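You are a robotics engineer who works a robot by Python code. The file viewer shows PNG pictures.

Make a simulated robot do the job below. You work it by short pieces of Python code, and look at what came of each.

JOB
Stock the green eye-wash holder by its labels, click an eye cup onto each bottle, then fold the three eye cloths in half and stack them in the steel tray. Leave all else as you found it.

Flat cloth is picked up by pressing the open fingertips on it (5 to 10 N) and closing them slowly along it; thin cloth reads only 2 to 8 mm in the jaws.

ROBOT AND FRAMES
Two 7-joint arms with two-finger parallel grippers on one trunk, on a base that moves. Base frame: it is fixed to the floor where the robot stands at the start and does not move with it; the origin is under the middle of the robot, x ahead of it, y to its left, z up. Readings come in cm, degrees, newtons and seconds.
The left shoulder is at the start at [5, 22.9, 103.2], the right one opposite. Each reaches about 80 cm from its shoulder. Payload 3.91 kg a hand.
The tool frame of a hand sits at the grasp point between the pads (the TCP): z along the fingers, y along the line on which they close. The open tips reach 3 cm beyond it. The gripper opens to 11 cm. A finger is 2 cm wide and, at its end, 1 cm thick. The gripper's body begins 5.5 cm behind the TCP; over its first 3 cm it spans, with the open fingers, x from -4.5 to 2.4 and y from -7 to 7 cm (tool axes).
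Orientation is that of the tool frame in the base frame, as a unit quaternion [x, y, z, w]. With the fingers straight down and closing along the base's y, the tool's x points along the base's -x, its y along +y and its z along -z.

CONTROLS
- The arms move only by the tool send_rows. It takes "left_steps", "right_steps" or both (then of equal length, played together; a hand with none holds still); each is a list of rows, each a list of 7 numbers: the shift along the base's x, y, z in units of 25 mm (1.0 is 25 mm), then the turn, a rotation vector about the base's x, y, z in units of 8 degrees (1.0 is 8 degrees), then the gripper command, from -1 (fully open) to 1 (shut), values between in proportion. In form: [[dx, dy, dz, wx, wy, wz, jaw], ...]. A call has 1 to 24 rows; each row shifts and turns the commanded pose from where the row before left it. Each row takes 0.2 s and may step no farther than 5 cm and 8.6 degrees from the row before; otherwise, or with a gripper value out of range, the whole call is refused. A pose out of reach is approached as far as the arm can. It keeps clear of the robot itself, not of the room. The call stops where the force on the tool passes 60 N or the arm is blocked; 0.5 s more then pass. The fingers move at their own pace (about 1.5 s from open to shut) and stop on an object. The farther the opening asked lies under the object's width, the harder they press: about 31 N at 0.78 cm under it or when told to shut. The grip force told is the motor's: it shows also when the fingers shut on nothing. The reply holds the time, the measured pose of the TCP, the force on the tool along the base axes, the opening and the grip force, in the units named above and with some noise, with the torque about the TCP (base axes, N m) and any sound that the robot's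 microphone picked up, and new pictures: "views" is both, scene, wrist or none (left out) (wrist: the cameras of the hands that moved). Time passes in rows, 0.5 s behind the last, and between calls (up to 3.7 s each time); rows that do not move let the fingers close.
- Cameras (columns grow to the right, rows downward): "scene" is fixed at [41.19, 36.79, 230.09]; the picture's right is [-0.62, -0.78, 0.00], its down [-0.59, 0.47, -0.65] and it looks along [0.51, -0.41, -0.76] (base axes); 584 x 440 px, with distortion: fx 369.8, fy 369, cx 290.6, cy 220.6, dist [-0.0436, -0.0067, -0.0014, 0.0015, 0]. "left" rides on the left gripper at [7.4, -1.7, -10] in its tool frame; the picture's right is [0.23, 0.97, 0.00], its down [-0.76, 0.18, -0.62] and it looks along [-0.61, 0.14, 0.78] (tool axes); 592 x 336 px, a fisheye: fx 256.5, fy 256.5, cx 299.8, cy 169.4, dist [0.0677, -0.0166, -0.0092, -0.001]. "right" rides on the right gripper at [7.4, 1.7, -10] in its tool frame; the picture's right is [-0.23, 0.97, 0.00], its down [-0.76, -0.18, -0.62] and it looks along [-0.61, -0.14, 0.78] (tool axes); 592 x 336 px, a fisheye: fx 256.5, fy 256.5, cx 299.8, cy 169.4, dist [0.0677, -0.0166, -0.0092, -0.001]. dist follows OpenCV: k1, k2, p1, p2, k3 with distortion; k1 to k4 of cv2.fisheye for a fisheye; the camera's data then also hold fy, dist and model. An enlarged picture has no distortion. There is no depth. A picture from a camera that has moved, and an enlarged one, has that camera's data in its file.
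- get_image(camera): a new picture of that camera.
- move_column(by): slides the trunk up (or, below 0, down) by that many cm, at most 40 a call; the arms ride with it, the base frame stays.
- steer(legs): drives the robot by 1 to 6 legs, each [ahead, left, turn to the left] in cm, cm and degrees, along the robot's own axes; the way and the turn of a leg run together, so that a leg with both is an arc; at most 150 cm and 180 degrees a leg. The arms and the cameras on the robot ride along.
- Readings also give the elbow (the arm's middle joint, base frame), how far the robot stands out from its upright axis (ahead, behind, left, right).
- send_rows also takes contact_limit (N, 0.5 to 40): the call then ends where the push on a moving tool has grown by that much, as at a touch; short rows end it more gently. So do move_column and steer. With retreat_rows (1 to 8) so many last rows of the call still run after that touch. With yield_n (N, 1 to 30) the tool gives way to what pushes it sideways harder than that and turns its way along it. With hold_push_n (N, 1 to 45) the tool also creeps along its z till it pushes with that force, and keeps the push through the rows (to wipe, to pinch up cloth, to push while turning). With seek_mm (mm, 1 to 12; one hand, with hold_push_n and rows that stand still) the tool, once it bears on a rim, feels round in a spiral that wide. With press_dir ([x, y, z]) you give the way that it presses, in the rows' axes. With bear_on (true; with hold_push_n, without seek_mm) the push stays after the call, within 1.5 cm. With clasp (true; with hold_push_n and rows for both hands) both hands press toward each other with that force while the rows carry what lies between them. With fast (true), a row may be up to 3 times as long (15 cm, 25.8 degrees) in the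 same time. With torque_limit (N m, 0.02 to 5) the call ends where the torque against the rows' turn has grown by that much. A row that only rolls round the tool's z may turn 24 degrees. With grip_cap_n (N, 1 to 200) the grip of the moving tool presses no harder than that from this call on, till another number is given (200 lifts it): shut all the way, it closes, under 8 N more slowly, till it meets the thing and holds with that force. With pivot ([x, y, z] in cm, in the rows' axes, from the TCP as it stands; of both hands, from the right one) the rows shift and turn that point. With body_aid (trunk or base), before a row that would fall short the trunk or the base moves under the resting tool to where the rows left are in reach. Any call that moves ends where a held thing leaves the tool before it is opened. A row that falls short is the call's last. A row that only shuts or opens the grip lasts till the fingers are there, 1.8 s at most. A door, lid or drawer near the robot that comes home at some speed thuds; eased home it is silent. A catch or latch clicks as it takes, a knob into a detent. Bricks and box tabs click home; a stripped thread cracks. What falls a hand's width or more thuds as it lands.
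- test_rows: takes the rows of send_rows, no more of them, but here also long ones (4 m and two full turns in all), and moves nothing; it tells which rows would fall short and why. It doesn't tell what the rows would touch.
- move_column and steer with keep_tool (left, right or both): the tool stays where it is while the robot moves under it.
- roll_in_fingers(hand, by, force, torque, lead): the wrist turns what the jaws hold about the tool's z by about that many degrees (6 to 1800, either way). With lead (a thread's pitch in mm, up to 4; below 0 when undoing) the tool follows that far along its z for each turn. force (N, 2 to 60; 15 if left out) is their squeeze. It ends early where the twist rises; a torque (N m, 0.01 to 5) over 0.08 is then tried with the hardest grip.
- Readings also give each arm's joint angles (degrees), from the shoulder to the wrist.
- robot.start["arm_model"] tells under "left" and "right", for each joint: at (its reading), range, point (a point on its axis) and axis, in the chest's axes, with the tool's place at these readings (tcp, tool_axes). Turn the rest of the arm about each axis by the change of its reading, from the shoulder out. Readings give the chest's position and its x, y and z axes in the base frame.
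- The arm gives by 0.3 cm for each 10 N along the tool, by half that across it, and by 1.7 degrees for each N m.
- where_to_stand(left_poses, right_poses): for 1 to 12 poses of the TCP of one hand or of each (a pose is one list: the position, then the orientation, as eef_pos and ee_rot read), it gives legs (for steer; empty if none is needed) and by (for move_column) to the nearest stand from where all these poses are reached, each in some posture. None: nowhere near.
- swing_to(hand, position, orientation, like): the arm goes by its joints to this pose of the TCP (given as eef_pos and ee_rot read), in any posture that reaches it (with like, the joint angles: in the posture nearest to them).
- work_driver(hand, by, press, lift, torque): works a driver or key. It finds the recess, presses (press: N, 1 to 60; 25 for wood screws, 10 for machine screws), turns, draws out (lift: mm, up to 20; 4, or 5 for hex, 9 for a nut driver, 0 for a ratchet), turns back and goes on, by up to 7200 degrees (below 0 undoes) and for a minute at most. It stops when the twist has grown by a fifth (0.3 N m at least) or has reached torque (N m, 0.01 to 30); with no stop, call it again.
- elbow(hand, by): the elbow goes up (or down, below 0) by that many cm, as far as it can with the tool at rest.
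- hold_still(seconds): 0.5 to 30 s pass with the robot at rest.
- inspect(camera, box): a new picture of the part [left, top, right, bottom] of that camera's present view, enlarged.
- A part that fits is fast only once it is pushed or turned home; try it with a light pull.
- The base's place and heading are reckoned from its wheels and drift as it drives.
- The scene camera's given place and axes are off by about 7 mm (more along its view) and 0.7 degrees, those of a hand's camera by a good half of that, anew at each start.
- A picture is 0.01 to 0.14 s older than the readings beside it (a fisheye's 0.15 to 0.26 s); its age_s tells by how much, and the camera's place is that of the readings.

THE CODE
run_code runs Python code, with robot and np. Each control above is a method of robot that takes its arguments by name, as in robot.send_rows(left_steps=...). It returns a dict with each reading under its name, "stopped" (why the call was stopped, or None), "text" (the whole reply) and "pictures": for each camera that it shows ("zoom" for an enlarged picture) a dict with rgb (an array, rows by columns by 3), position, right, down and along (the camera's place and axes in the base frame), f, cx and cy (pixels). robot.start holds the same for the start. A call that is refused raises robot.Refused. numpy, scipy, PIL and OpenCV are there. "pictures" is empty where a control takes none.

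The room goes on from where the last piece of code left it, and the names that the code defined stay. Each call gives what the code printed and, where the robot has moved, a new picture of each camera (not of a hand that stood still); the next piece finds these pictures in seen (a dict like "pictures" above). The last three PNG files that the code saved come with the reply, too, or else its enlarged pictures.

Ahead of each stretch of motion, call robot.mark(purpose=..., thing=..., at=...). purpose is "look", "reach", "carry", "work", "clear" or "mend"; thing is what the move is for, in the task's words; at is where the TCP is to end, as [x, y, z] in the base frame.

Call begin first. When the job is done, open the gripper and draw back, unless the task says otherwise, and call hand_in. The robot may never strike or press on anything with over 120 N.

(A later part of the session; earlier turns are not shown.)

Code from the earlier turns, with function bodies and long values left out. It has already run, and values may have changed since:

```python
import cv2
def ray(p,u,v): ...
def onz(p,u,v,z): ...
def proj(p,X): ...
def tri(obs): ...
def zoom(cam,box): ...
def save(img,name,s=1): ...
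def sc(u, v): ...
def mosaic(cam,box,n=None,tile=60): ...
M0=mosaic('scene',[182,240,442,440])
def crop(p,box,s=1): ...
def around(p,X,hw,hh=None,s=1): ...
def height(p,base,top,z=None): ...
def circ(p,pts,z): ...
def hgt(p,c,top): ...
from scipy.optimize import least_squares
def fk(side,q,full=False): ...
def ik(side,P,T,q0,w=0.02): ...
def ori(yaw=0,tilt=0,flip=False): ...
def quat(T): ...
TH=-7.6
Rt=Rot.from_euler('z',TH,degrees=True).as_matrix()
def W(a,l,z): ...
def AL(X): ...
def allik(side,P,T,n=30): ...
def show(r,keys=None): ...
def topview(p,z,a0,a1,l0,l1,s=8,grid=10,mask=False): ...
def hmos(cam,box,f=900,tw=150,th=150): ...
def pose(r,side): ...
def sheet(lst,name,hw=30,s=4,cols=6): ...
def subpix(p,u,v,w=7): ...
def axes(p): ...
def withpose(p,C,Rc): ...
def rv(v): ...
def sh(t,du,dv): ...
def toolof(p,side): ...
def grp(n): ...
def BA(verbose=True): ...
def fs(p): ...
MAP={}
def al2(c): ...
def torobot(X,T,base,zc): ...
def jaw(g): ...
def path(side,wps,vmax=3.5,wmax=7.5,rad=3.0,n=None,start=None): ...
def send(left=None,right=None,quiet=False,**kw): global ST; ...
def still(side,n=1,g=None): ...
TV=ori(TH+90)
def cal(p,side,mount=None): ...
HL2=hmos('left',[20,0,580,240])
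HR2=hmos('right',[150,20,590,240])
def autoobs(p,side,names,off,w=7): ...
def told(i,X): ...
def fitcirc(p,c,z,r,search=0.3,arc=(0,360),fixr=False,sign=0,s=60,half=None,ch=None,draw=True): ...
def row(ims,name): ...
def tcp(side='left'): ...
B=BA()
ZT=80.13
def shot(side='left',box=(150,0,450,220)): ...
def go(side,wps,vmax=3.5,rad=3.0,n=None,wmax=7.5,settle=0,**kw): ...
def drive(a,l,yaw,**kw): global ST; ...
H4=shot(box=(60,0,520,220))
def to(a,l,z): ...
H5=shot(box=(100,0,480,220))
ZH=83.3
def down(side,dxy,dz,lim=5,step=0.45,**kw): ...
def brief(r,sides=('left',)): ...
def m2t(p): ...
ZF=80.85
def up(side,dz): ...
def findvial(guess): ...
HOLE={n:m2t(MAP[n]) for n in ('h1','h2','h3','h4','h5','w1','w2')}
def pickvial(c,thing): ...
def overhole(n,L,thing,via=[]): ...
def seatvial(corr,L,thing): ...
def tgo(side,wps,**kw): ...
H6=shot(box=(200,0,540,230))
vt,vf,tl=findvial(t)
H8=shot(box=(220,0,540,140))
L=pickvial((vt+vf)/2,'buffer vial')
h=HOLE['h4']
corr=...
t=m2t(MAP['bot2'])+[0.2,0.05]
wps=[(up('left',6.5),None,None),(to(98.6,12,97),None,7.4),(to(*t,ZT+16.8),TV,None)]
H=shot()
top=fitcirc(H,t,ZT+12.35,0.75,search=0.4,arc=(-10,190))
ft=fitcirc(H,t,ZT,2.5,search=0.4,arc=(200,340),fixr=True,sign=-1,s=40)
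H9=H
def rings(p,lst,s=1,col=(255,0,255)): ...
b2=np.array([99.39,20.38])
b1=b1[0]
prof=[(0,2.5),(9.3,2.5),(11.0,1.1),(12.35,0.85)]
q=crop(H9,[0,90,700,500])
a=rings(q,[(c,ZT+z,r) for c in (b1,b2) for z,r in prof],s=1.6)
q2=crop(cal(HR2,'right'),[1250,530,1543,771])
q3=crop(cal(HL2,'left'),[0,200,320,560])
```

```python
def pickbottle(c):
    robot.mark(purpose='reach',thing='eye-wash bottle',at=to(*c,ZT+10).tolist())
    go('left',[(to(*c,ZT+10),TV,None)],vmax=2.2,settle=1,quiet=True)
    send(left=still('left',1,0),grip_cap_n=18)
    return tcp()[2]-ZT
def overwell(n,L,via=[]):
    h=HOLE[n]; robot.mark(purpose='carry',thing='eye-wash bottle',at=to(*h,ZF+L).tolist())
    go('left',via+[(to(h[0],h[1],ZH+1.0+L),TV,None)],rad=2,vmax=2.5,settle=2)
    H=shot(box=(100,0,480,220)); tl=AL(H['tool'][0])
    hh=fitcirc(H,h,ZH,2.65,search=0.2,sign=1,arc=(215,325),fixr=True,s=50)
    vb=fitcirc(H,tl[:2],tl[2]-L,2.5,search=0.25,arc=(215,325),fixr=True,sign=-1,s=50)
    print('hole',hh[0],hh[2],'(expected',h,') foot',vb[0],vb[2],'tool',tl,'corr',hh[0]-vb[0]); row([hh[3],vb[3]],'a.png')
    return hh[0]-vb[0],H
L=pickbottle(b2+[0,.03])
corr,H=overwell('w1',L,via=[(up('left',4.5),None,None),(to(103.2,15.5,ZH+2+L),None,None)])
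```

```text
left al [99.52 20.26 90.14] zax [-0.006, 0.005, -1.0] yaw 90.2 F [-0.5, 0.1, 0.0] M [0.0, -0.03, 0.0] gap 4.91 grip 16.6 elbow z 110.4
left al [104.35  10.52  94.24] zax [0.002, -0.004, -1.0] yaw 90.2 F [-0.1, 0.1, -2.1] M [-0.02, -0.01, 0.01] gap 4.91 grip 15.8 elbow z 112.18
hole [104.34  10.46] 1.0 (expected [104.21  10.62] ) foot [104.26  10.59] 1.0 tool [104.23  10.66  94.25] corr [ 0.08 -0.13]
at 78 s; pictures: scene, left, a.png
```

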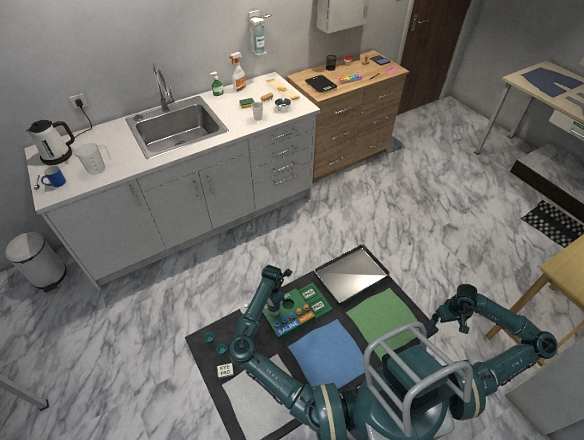

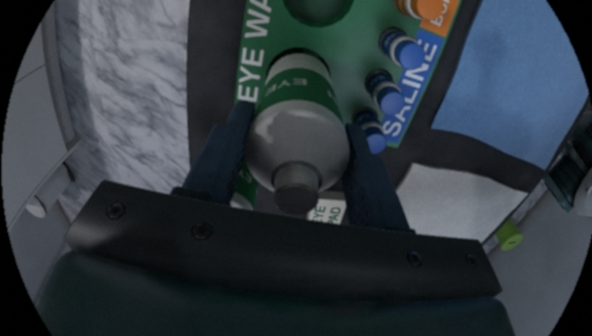

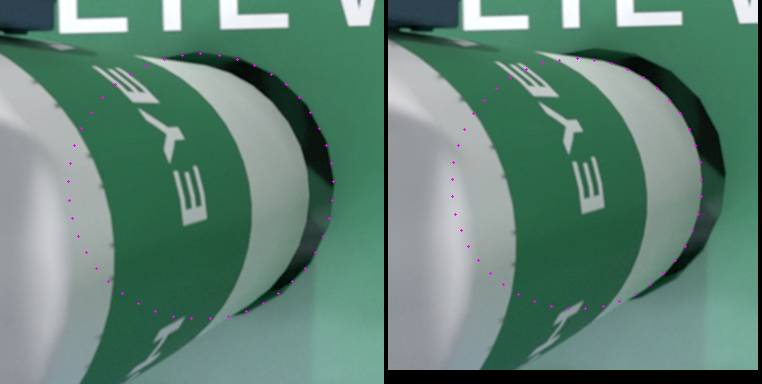

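```python
def seatbottle(corr,L):
    assert np.linalg.norm(corr)<0.4
    down('left',corr,tcp()[2]-L-ZF+0.55,lim=5)
    fz=tcp()[2]-L; print('foot z',fz)
    assert abs(fz-ZF)<0.35
    robot.mark(purpose='clear',thing='eye-wash bottle',at=up('left',7).tolist())
    send(left=still('left',1,6.6),quiet=True)
seatbottle(np.array([0.07,-0.09]),L)
robot.mark(purpose='reach',thing='eye-wash bottle',at=to(*b1,ZT+10).tolist())
go('left',[(up('left',7.5),None,None),(to(*b1,ZT+16.8),TV,7.2)],rad=1.5,settle=2)
H=shot(); print(AL(H['tool'][0]))
ft=fitcirc(H,b1,ZT,2.5,search=0.3,arc=(200,340),fixr=True,sign=-1,s=40); print(ft[:3]); row([ft[3]],'a.png')
```

```text
left al [104.45  10.45  90.9 ] zax [0.002, -0.004, -1.0] yaw 90.2 F [-0.1, -0.1, -2.0] M [0.01, 0.0, 0.0] gap 4.91 grip 15.8 elbow z 110.8
    ["stopped in row 9 (left hand): the force on the tool changed by as much as was asked; the commanded pose now lies on the row's line, as far along as the tool got"]
foot z 80.89
left al [108.56  21.3   96.89] zax [-0.0, 0.003, -1.0] yaw 90.2 F [-0.1, -0.1, -0.2] M [0.01, -0.01, 0.0] gap 7.22 grip 0.1 elbow z 112.62
[108.44  21.44  96.89]
(array([108.47,  21.4 ]), 2.5, np.float64(0.9428571428571428))
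at 83 s; pictures: scene, left, a.png
```

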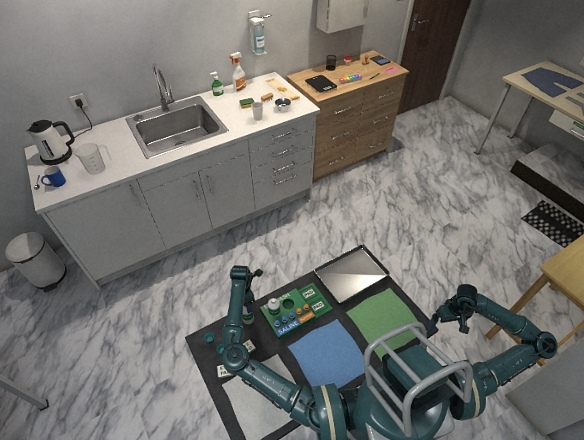

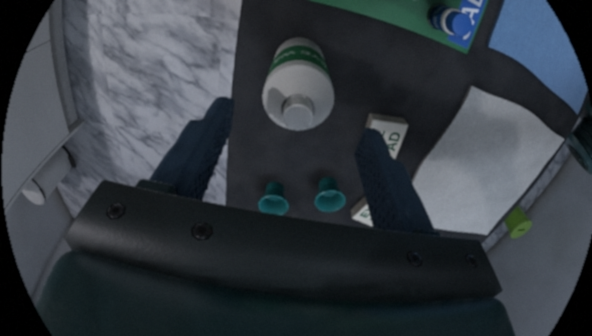

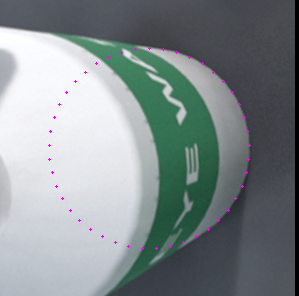

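```python
H10=shot(box=(200,100,450,240))
L=pickbottle(ft[0]+[0,.03])
HOLE['w2']=HOLE['w2']+[0.03,-0.08]; h=HOLE['w2']
corr,H=overwell('w2',L,via=[(to(108,19.5,ZT+14.6+L),None,None),(to(h[0]+.2,h[1]+.2,ZT+14.6+L),None,None)])
```

```text
left al [108.57  21.34  90.18] zax [-0.004, 0.001, -1.0] yaw 89.9 F [-0.3, 0.2, 0.0] M [0.0, -0.06, 0.0] gap 4.91 grip 18.5 elbow z 110.01
left al [104.63   3.48  94.3 ] zax [-0.001, -0.007, -1.0] yaw 89.9 F [0.1, 0.0, -2.0] M [0.0, 0.01, 0.0] gap 4.91 grip 18.2 elbow z 112.0
hole [104.42   3.48] 1.0 (expected [104.5    3.52] ) foot [104.55   3.52] 1.0 tool [104.51   3.61  94.27] corr [-0.13 -0.04]
at 90 s; pictures: scene, left, a.png
```

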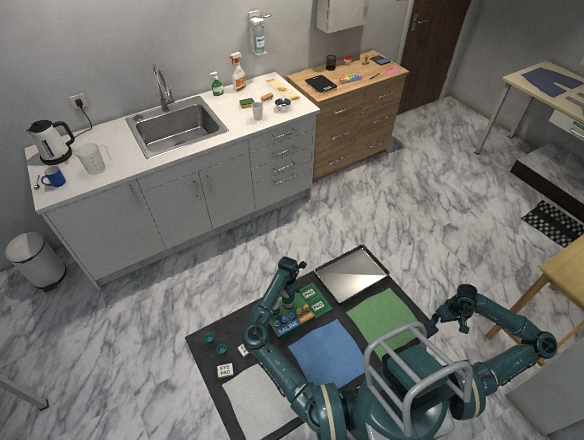

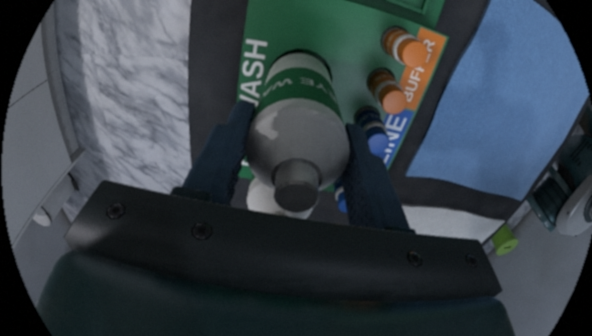

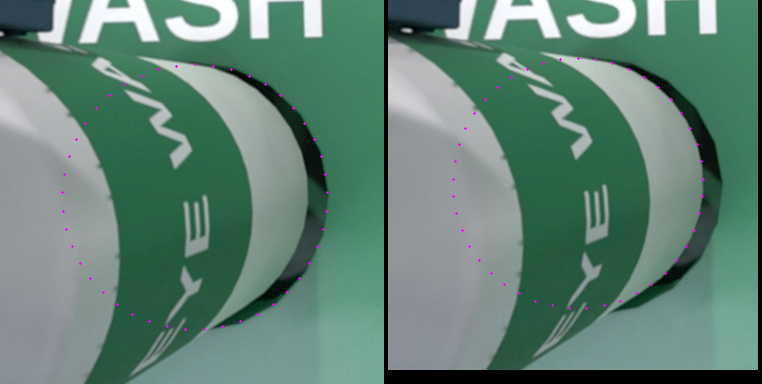

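```python
seatbottle(np.array([-0.11,-0.02]),L)
row([topview(H6,ZT+1.6,92,101,23,33,s=55,grid=1),topview(H8,ZT+1.6,88,97,35,45,s=55,grid=1)],'a.png')
MS=withpose(M0,*B['cams'][0])
row([topview(MS,B['zt']+1.4,92,109,-14,-4,s=50,grid=1),topview(H4,ZT+1.4,92,109,-13,-3,s=50,grid=1),topview(H5,ZT+1.4,92,109,-13,-3,s=50,grid=1)],'b.png')
```

```text
left al [104.51   3.42  90.96] zax [-0.001, -0.004, -1.0] yaw 89.9 F [0.0, -0.1, 0.7] M [0.04, 0.04, 0.0] gap 4.91 grip 18.1 elbow z 110.5
    ["stopped in row 9 (left hand): the force on the tool changed by as much as was asked; the commanded pose now lies on the row's line, as far along as the tool got"]
foot z 80.90999999999998
at 93 s; pictures: scene, left, a.png, b.png
```

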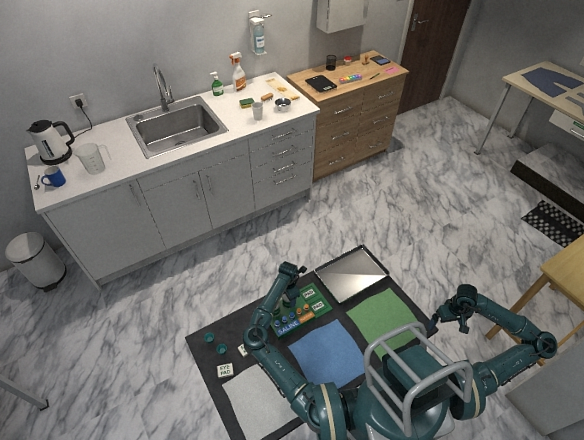

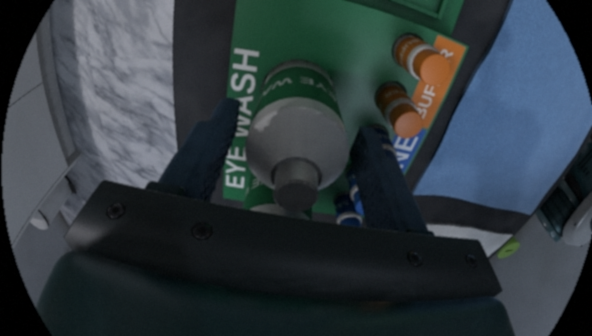

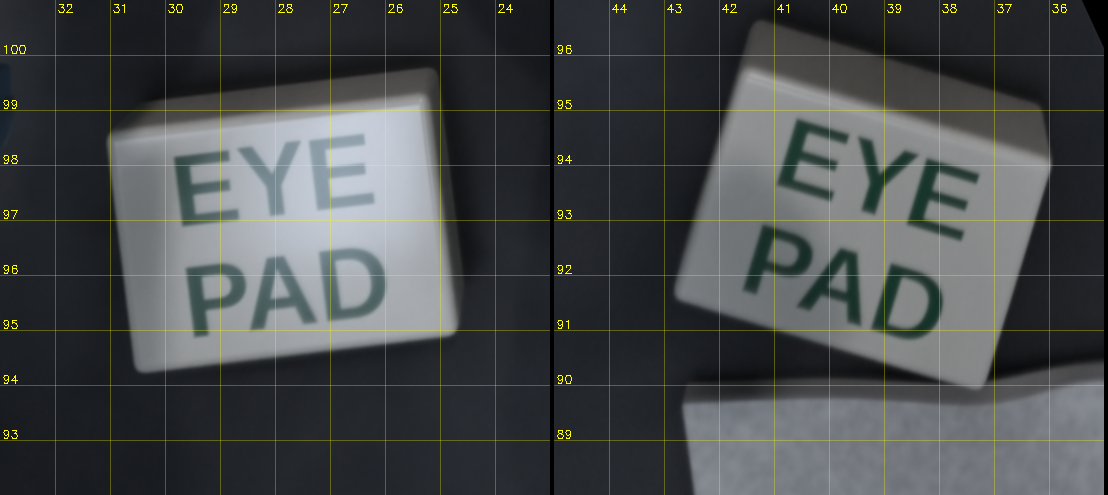

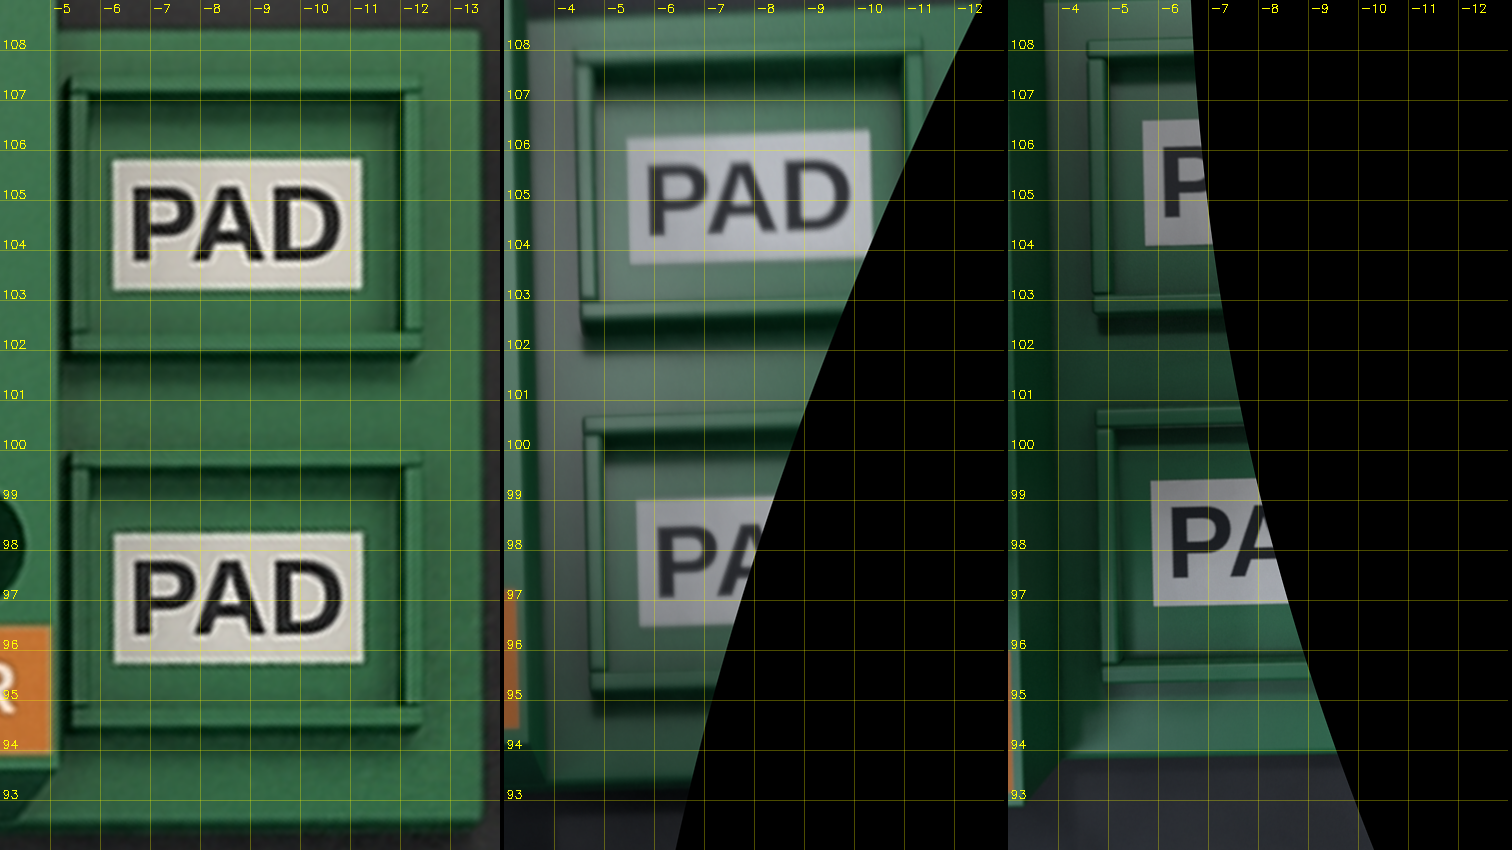

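```python
def fitrect(p,c,yaw,z,ha,hl,sides='FNLR',search=0.25,sign=0,s=60,frac=0.75,skip=None,free=False):
    """rectangle (half sizes ha along a, hl along l) at height z; returns centre, yaw, sizes, picture"""
    half=max(ha,hl)+1.4; im=topview(p,z,c[0]-half,c[0]+half,c[1]-half,c[1]+half,s=s,grid=0)
    g=cv2.GaussianBlur(np.sqrt(im.astype(np.float32)+4),(0,0),1.5)
    def px(Q): return ((c[1]+half-Q[...,1])*s).astype(np.float32),((c[0]+half-Q[...,0])*s).astype(np.float32)
    R2=lambda y:np.array([[np.cos(np.radians(y)),-np.sin(np.radians(y))],[np.sin(np.radians(y)),np.cos(np.radians(y))]])
    t=np.linspace(-frac,frac,24); U=[];N=[]
    for k in sides:
        n={'F':(1,0),'N':(-1,0),'L':(0,1),'R':(0,-1)}[k]
        for x in t:
            u=(n[0],x) if n[0] else (x,n[1])
            if skip and skip(k,x): continue
            U.append(u);N.append(n)
    U=np.array(U,float);N=np.array(N,float); x=np.array([c[0],c[1],yaw,ha,hl],float); x0=x.copy()
    for se in (search,search*.6,0.08):
        d=np.arange(-se,se+1e-6,0.01); Rm=R2(x[2]); Q=x[:2]+((U*x[3:])[:,None,:]+N[:,None,:]*d[None,:,None])@Rm.T
        gr=np.gradient(cv2.remap(g,*px(Q),cv2.INTER_LINEAR),axis=1); m=np.linalg.norm(gr,axis=2) if not sign else sign*gr.sum(2)
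        E=Q[np.arange(len(U)),m.argmax(1)]
        f=lambda y:(((E-y[:2])@R2(y[2]))*N).sum(1)-np.abs(N)@y[3:]
        x=least_squares(lambda y:np.r_[f(y),(y[3:]-x0[3:])*(0.01 if free else 0.5)*np.ones(2),(y[:2]-x0[:2])*0.002],x,loss='cauchy',f_scale=0.025).x
    im=np.ascontiguousarray((255*(im/max(np.percentile(im,99.5),1)).clip(0,1)**0.8).astype(np.uint8))
    for a in np.linspace(-1,1,25):
        for u in ((1,a),(-1,a),(a,1),(a,-1)):
            uu,vv=px(x[:2]+R2(x[2])@(np.array(u)*x[3:])); cv2.circle(im,(int(round(float(uu))),int(round(float(vv)))),1,(255,0,255),-1)
    return x,float(np.mean(np.abs(f(x))<0.04)),im
p2=fitrect(H6,(96.75,27.86),6.9,ZT+1.6,2.2,2.94,free=True,search=0.12); p1=fitrect(H8,(92.84,39.4),-17,ZT+1.6,2.2,2.94,free=True,search=0.12); print(p2[:2],p1[:2])
c=p2[0][:2]; T2=ori(TH+90+p2[0][2])
robot.mark(purpose='reach',thing='eye pad',at=to(*c,ZT+3.8).tolist())
go('left',[(up('left',7.5),None,None),(to(97.5,12,97.5),None,None),(to(96.8,24,93),T2,6.0),(to(*c,ZT+7.5),T2,6.0)],rad=2.5,settle=2)
H=shot(); print(AL(H['tool'][0]))
f=fitrect(H,c,p2[0][2],ZT+1.6,2.2,2.94,free=True,search=0.2,sign=-1); print(f[:2]); row([p2[2],p1[2],f[2]],'a.png')
```

```text
(array([96.76, 27.88,  6.96,  2.23,  2.96]), 1.0) (array([ 92.85,  39.41, -16.9 ,   2.22,   2.97]), 1.0)
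left al [96.91 27.77 87.63] zax [0.003, 0.0, -1.0] yaw 97.0 F [0.0, 0.0, 0.0] M [0.0, 0.0, 0.0] gap 6.01 grip 0.1 elbow z 109.51
[96.77 27.91 87.63]
(array([96.7 , 27.95,  6.98,  2.23,  2.96]), 1.0)
at 96 s; pictures: scene, left, a.png
```

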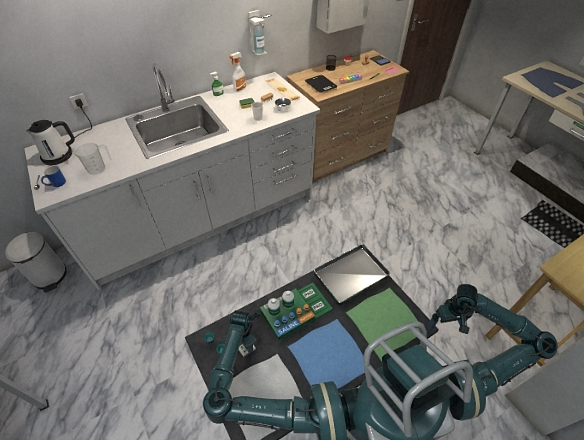

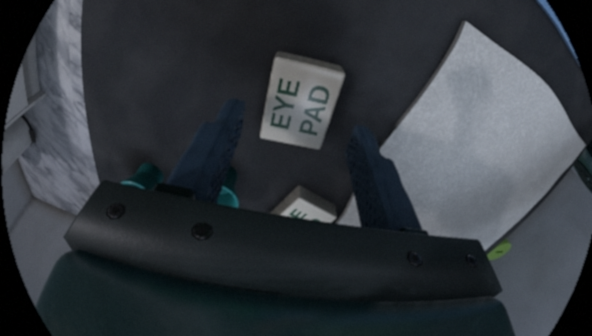

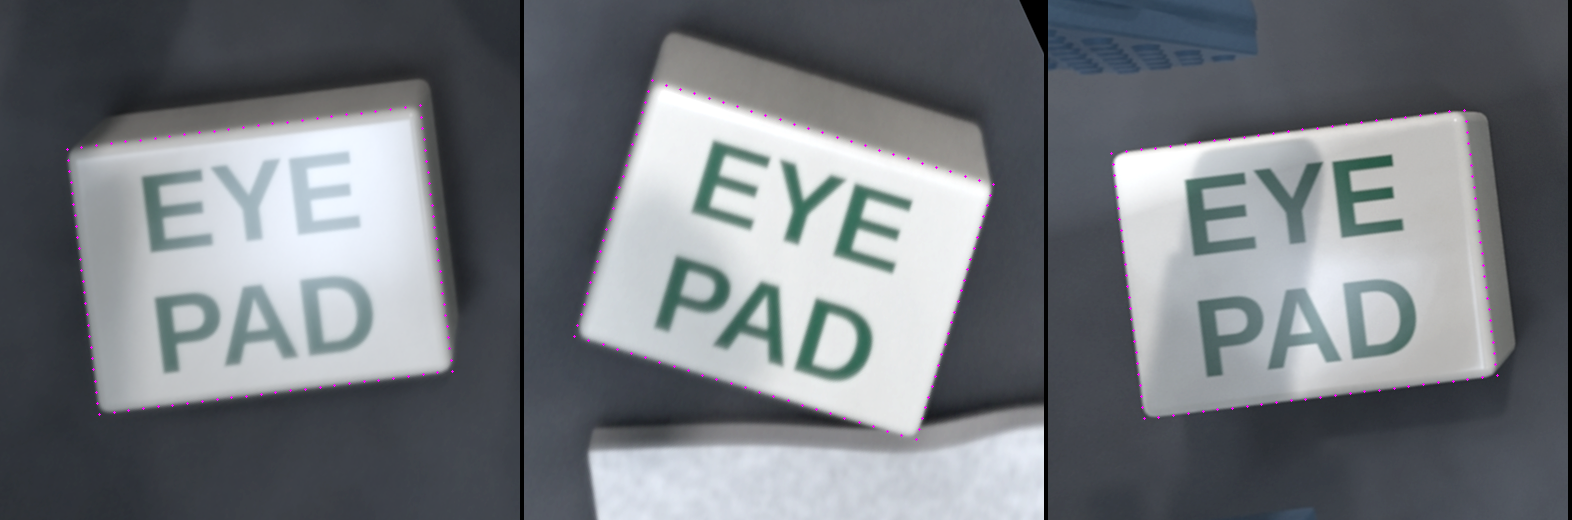

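```python
def pickpad(c,T):
    robot.mark(purpose='reach',thing='eye pad',at=to(*c,ZT+3.75).tolist())
    go('left',[(to(*c,ZT+3.75),T,None)],vmax=2.0,settle=1,quiet=True)
    send(left=still('left',1,0),grip_cap_n=12)
    return tcp()[2]-ZT
L=pickpad(f[0][:2],T2)
TF=ori(TH+90+1.3); F1=np.array([105.58,-8.11])
robot.mark(purpose='carry',thing='eye pad',at=to(*F1,ZF+L).tolist())
wps=[(up('left',6),None,None),(to(93.5,17,89.5+L),TF,None),(to(94,-5,89.5+L),TF,None),(to(F1[0]-1,F1[1]-.1,85.5+L),TF,None),(to(*F1,ZF+0.6+1.0+L),TF,None)]
assert 'every row is in' in tgo('left',wps,rad=3)['text']
go('left',wps,rad=3,settle=2)
H11=shot(box=(100,0,480,220)); save(H11['rgb'],'b.png'); tl=AL(H11['tool'][0]); print(tl,L)
save(topview(H11,ZF+0.55,93,110,-14,-2,s=55,grid=1),'a.png')
```

```text
left al [96.79 27.78 83.84] zax [0.003, 0.0, -1.0] yaw 97.0 F [-0.1, 0.0, -0.1] M [-0.01, -0.01, 0.01] gap 4.41 grip 9.8 elbow z 109.21
17 rows; every row is in reach
left al [105.8   -8.26  86.15] zax [-0.0, 0.003, -1.0] yaw 91.4 F [0.0, 0.0, 0.0] M [0.0, 0.0, 0.0] gap 4.39 grip 9.9 elbow z 107.91
[105.65  -8.13  86.15] 3.710000000000008
at 103 s; pictures: scene, left, b.png, a.png
```

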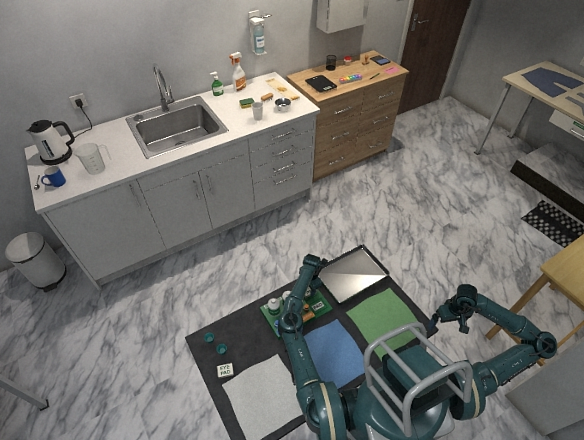

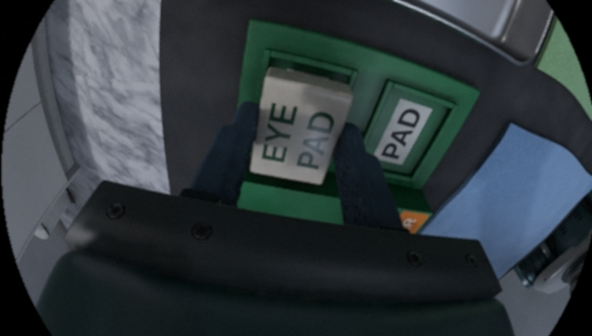

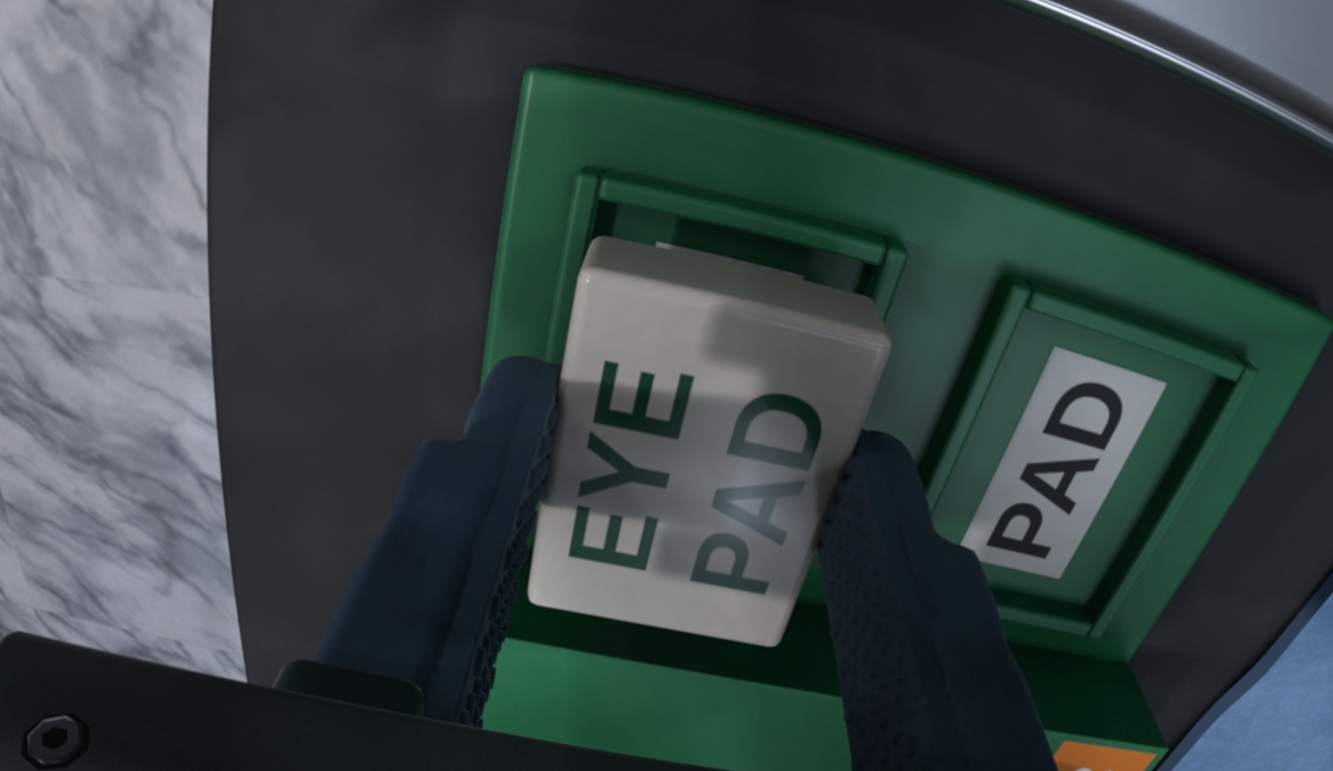

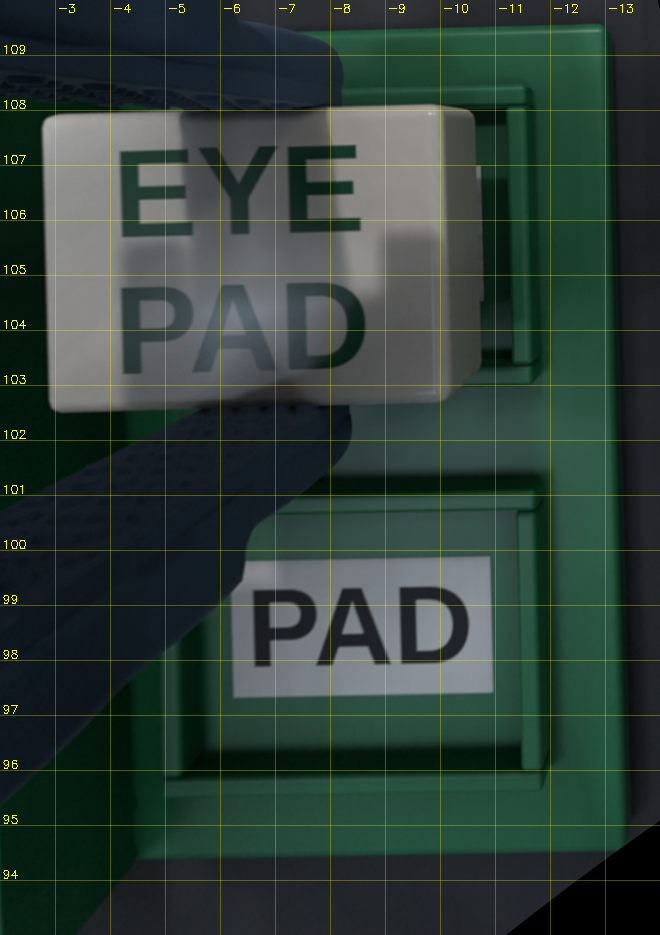

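```python
pf=fitrect(H11,tl[:2],1.4,tl[2]-L+1.6,2.23,2.96,sides='FNL',sign=-1,search=0.25,skip=lambda k,x:k in 'FN' and -0.45<x<0.6); print('pad',pf[:2])
for z in (80.7,80.85,81.0):
    lb=fitrect(H11,(98.35,-8.35),1.3,z,1.3,2.5,sign=-1,search=0.3,free=True,skip=lambda k,x:(k=='F' and x>0.4) or (k=='L' and x>0)); print('label',z,lb[:2])
for z in (B['zt']+0.75,):
    l1=fitrect(MS,(104.85,-9),0.3,z,1.3,2.5,sign=-1,search=0.4,free=True); l2=fitrect(MS,(97.35,-9),0.3,z,1.3,2.5,sign=-1,search=0.4,free=True); print(l1[:2],l2[:2])
row([pf[2],lb[2]],'a.png')
```

```text
pad (array([105.69,  -8.03,   1.5 ,   2.21,   2.96]), 1.0)
label 80.7 (array([98.18, -8.25,  1.19,  1.3 ,  2.48]), 1.0)
label 80.85 (array([98.27, -8.32,  1.16,  1.29,  2.46]), 1.0)
label 81.0 (array([98.36, -8.39,  1.2 ,  1.27,  2.43]), 1.0)
(array([104.82,  -8.96,   0.16,   1.31,   2.51]), 1.0) (array([97.32, -8.99,  0.11,  1.31,  2.51]), 1.0)
at 103 s; pictures: a.png
```

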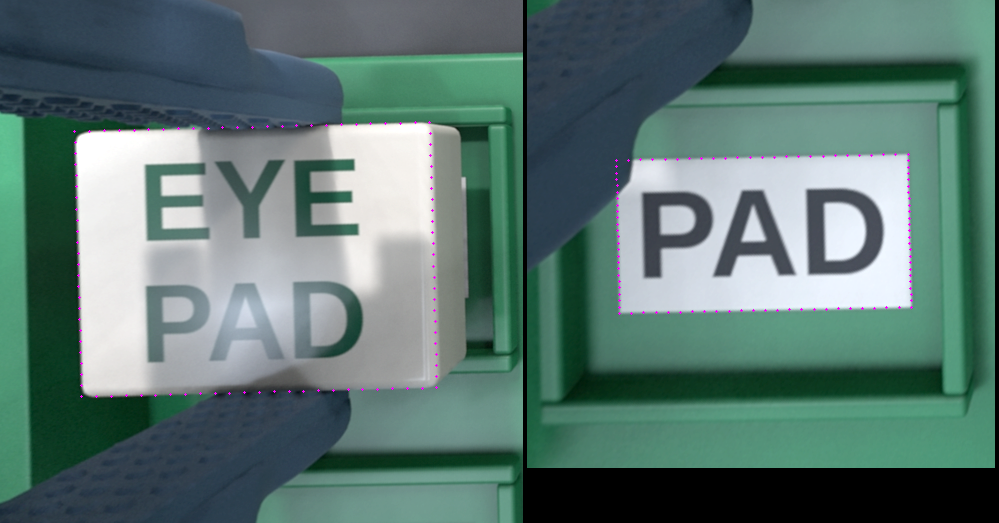

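```python
down('left',(-0.04,-0.04),2.2,lim=4,step=0.35); print('bottom z',tcp()[2]-L)
H=shot(box=(100,0,480,220)); save(H['rgb'],'b.png')
```

```text
left al [105.75  -8.27  84.48] zax [-0.0, 0.003, -1.0] yaw 91.5 F [0.0, -0.1, 0.7] M [-0.01, 0.02, 0.0] gap 4.39 grip 10.4 elbow z 107.01
    ["stopped in row 7 (left hand): the force on the tool changed by as much as was asked; the commanded pose now lies on the row's line, as far along as the tool got"]
bottom z 80.77
at 105 s; pictures: scene, left, b.png
```

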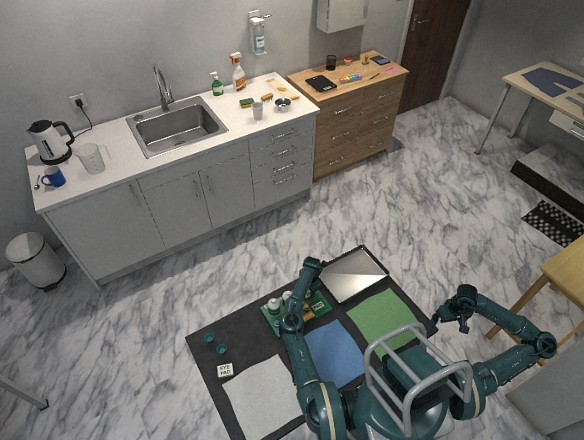

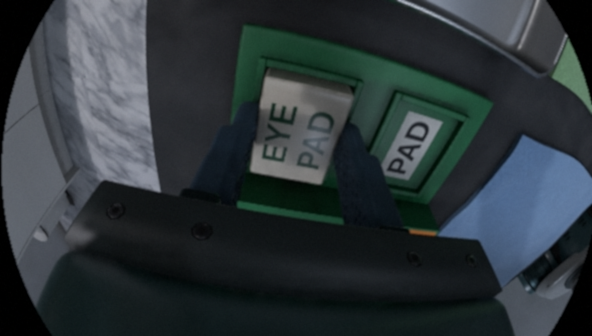

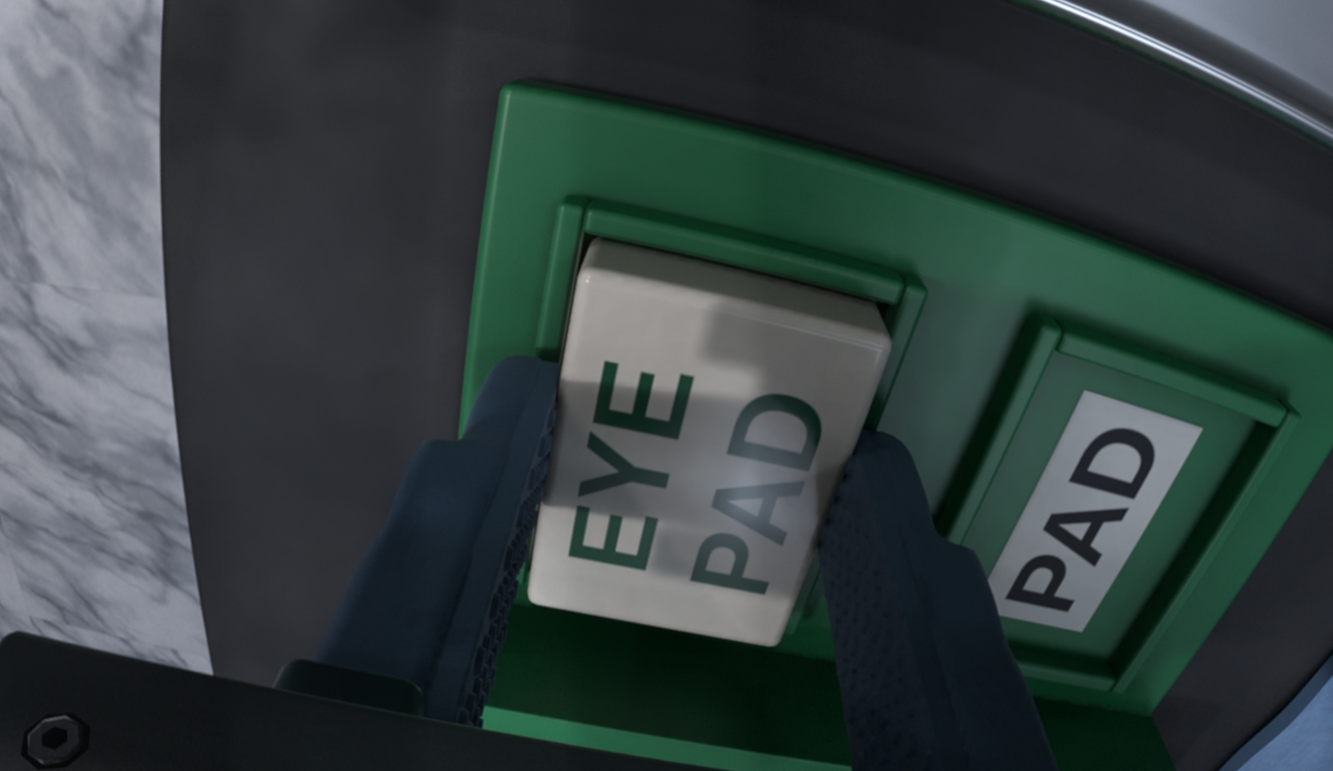

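```python
robot.mark(purpose='clear',thing='eye pad',at=up('left',4).tolist())
send(left=still('left',1,5.7),quiet=True)
c=p1[0][:2]; T1=ori(TH+90+p1[0][2])
robot.mark(purpose='reach',thing='eye pad',at=to(*c,ZT+3.75).tolist())
wps=[(up('left',4),None,None),(to(94,-6,92.8),None,None),(to(93,18,92.8),ori(TH+85),None),(to(*c,ZT+8.2),T1,None)]
assert 'every row is in' in tgo('left',wps,rad=3)['text']
go('left',wps,rad=3,settle=2)
H=shot(); print(AL(H['tool'][0]))
f=fitrect(H,c,p1[0][2],ZT+1.6,2.22,2.96,search=0.25,sign=-1,sides='FNL'); print(f[:2]); row([f[2]],'a.png')
```

```text
19 rows; every row is in reach
left al [92.96 39.35 88.35] zax [0.002, 0.001, -1.0] yaw 73.2 F [0.1, -0.1, -0.2] M [0.02, 0.01, 0.0] gap 5.71 grip 0.2 elbow z 110.1
[92.86 39.47 88.35]
(array([ 92.69,  39.5 , -16.82,   2.24,   2.96]), 1.0)
at 110 s; pictures: scene, left, a.png
```

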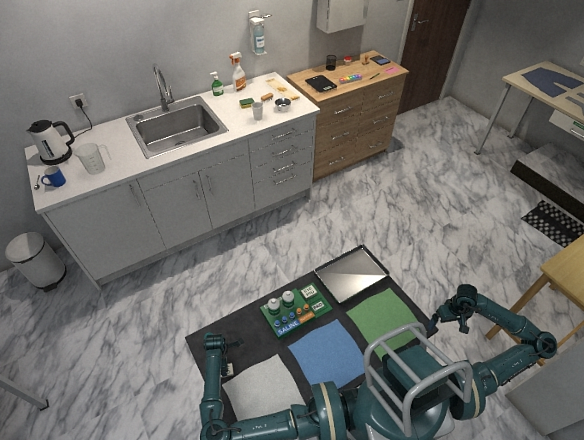

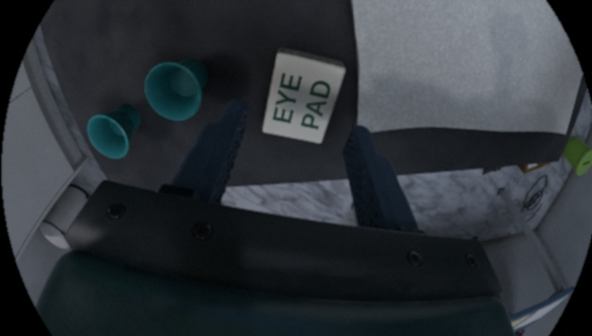

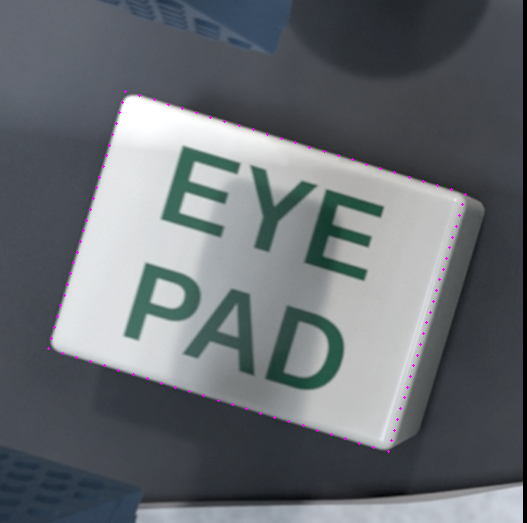

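```python
H12=shot(box=(70,30,240,180))
L=pickpad(f[0][:2]+[0,-0.03],T1)
F2=np.array([98.15,-8.23]); TF=ori(TH+90+1.2)
robot.mark(purpose='carry',thing='eye pad',at=to(*F2,ZF+L).tolist())
wps=[(up('left',5),None,None),(to(93,18,89.5+L),ori(TH+85),None),(to(94,-5.5,89.5+L),TF,None),(to(F2[0]-.3,F2[1]-.1,85+L),TF,None),(to(F2[0],F2[1]-.05,ZF+0.6+1.0+L),TF,None)]
go('left',wps,rad=3,settle=2)
H13=shot(box=(100,0,480,220)); tl=AL(H13['tool'][0]); print(tl,L)
pf=fitrect(H13,tl[:2],1.2,tl[2]-L+1.6,2.22,2.96,sides='FNL',sign=-1,search=0.25,skip=lambda k,x:k in 'FN' and -0.45<x<0.6); print('pad',pf[:2])
row([topview(H13,81.25,93,110,-14,-2,s=55,grid=1),pf[2]],'a.png'); save(H12['rgb'],'b.png',1.6)
```

```text
left al [92.84 39.34 83.85] zax [-0.0, -0.003, -1.0] yaw 72.9 F [0.1, 0.0, 0.0] M [-0.01, 0.02, 0.0] gap 4.39 grip 11.7 elbow z 109.9
left al [98.25 -8.53 86.13] zax [-0.003, -0.0, -1.0] yaw 91.1 F [0.0, -0.1, -0.1] M [0.02, 0.0, 0.0] gap 4.39 grip 11.7 elbow z 106.5
[98.14 -8.4  86.13] 3.719999999999999
pad (array([98.21, -8.4 ,  1.22,  2.18,  2.96]), 0.925)
at 117 s; pictures: scene, left, a.png, b.png
```

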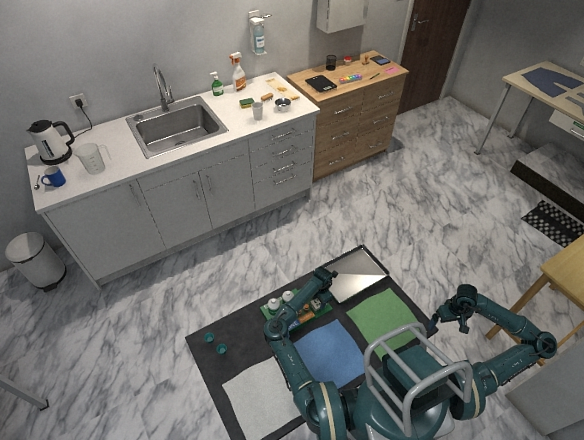

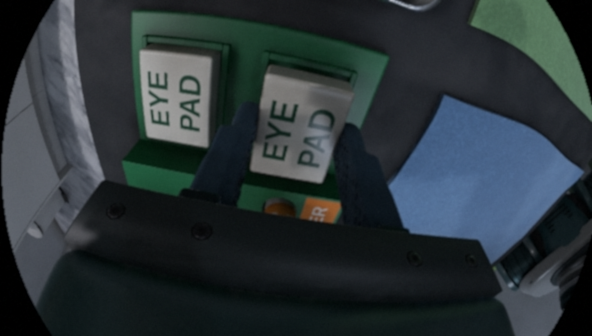

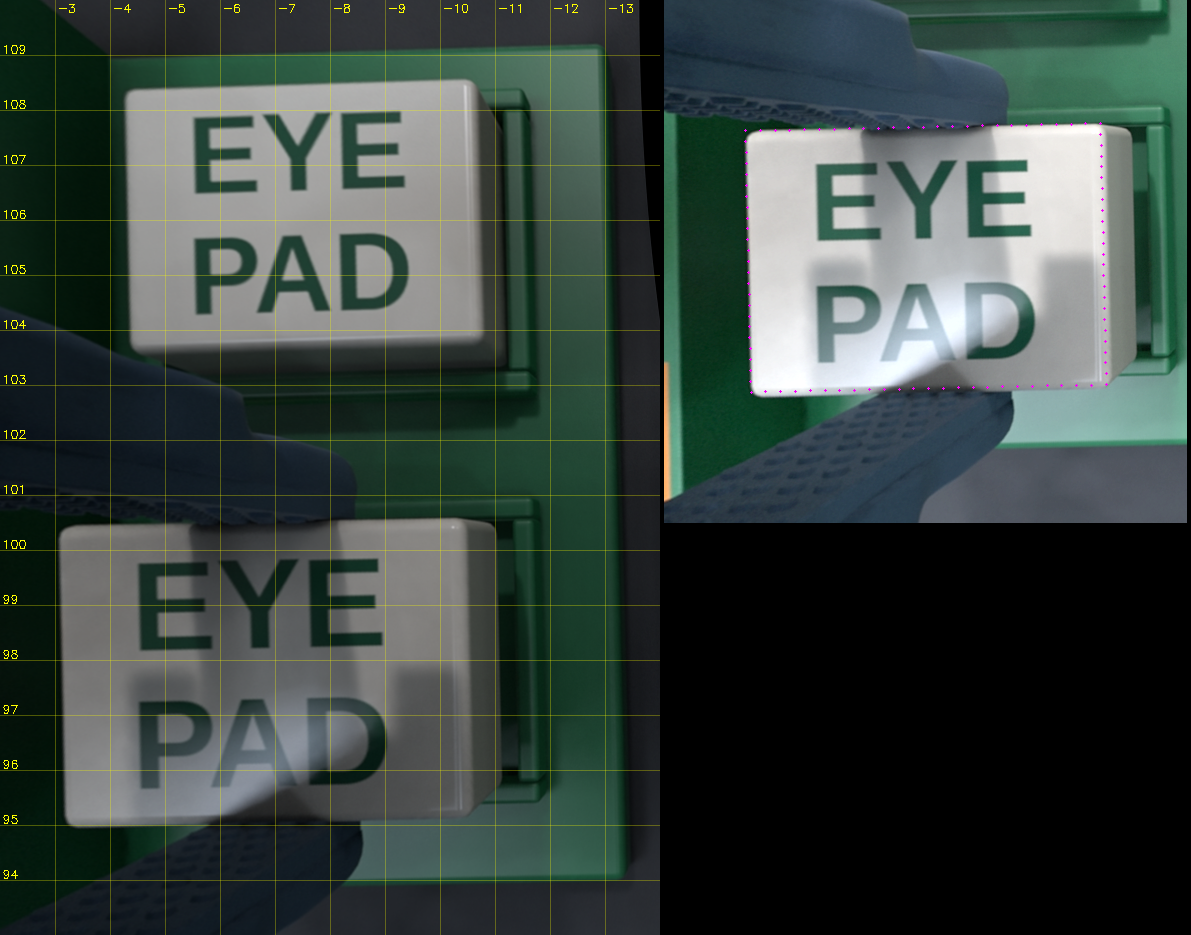

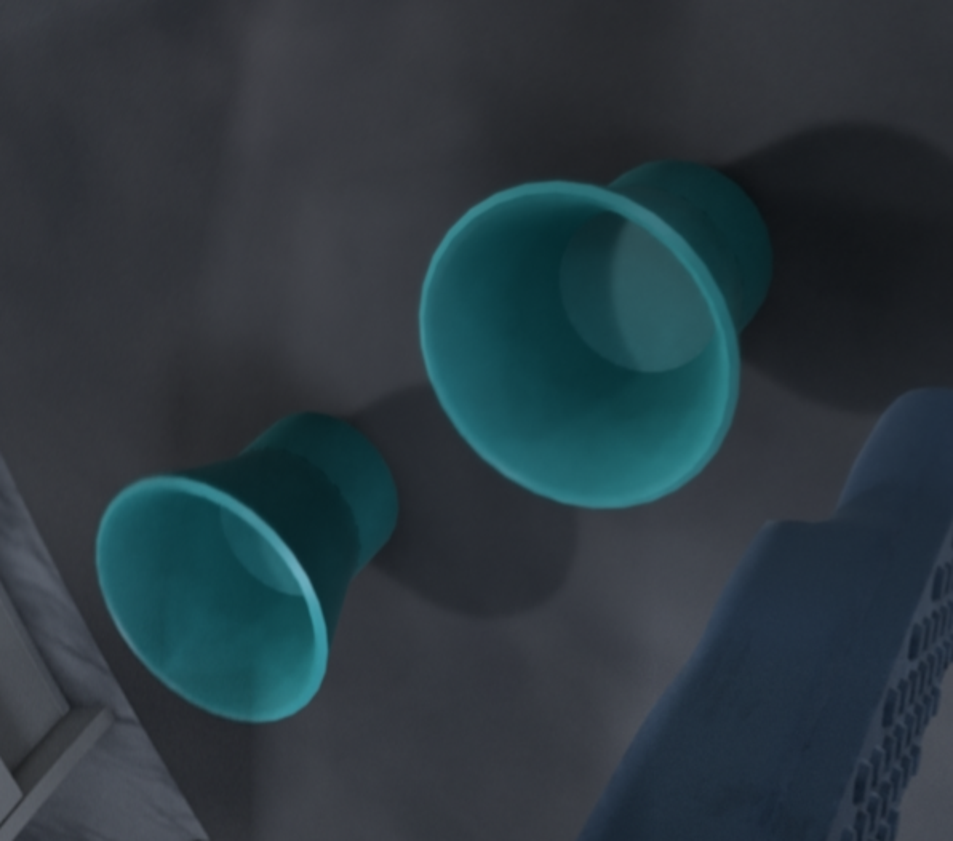

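```python
down('left',(-0.05,0.09),2.2,lim=4,step=0.35); bz=tcp()[2]-L; print('bottom z',bz)
assert bz<80.95
robot.mark(purpose='clear',thing='eye pad',at=up('left',4).tolist())
send(left=still('left',1,5.4),quiet=True)
H14=shot(box=(100,0,480,220))
ims=[]
for nm,g in (('cup2',(100.4,37.25)),('cup1',(107.45,39.7))):
    ft=fitcirc(H12,g,ZT,1.32,search=0.4,arc=(130,260),sign=-1,ch=(-1,1,0)); print(nm,'foot',ft[:3]); ims.append(ft[3])
    for z in (3.2,3.5,3.8):
        rm=fitcirc(H12,g,ZT+z,2.05,search=0.5,sign=-1,ch=(0,1,0),s=50); print('  rim',z,rm[:3])
        if z==3.5: ims.append(rm[3])
row(ims,'a.png'); save(H14['rgb'],'b.png')
```

```text
left al [98.21 -8.33 84.5 ] zax [-0.003, -0.0, -1.0] yaw 91.1 F [0.0, 0.2, 0.6] M [-0.01, 0.01, 0.0] gap 4.39 grip 11.9 elbow z 105.7
    ["stopped in row 7 (left hand): the force on the tool changed by as much as was asked; the commanded pose now lies on the row's line, as far along as the tool got"]
bottom z 80.78
cup2 foot (array([100.65,  37.28]), np.float64(1.2707290659696002), np.float64(1.0))
  rim 3.2 (array([100.79,  37.35]), np.float64(2.0254307754904888), np.float64(1.0))
  rim 3.5 (array([100.61,  37.25]), np.float64(1.9836595546204971), np.float64(1.0))
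  rim 3.8 (array([100.44,  37.15]), np.float64(1.9418762669712553), np.float64(1.0))
cup1 foot (array([107.68,  39.91]), np.float64(1.2662162487954107), np.float64(1.0))
  rim 3.2 (array([107.92,  40.01]), np.float64(2.0407115908139866), np.float64(1.0))
  rim 3.5 (array([107.6 ,  39.85]), np.float64(1.9985171908652333), np.float64(1.0))
  rim 3.8 (array([107.28,  39.69]), np.float64(1.9561471684457439), np.float64(1.0))
at 119 s; pictures: scene, left, a.png, b.png
```

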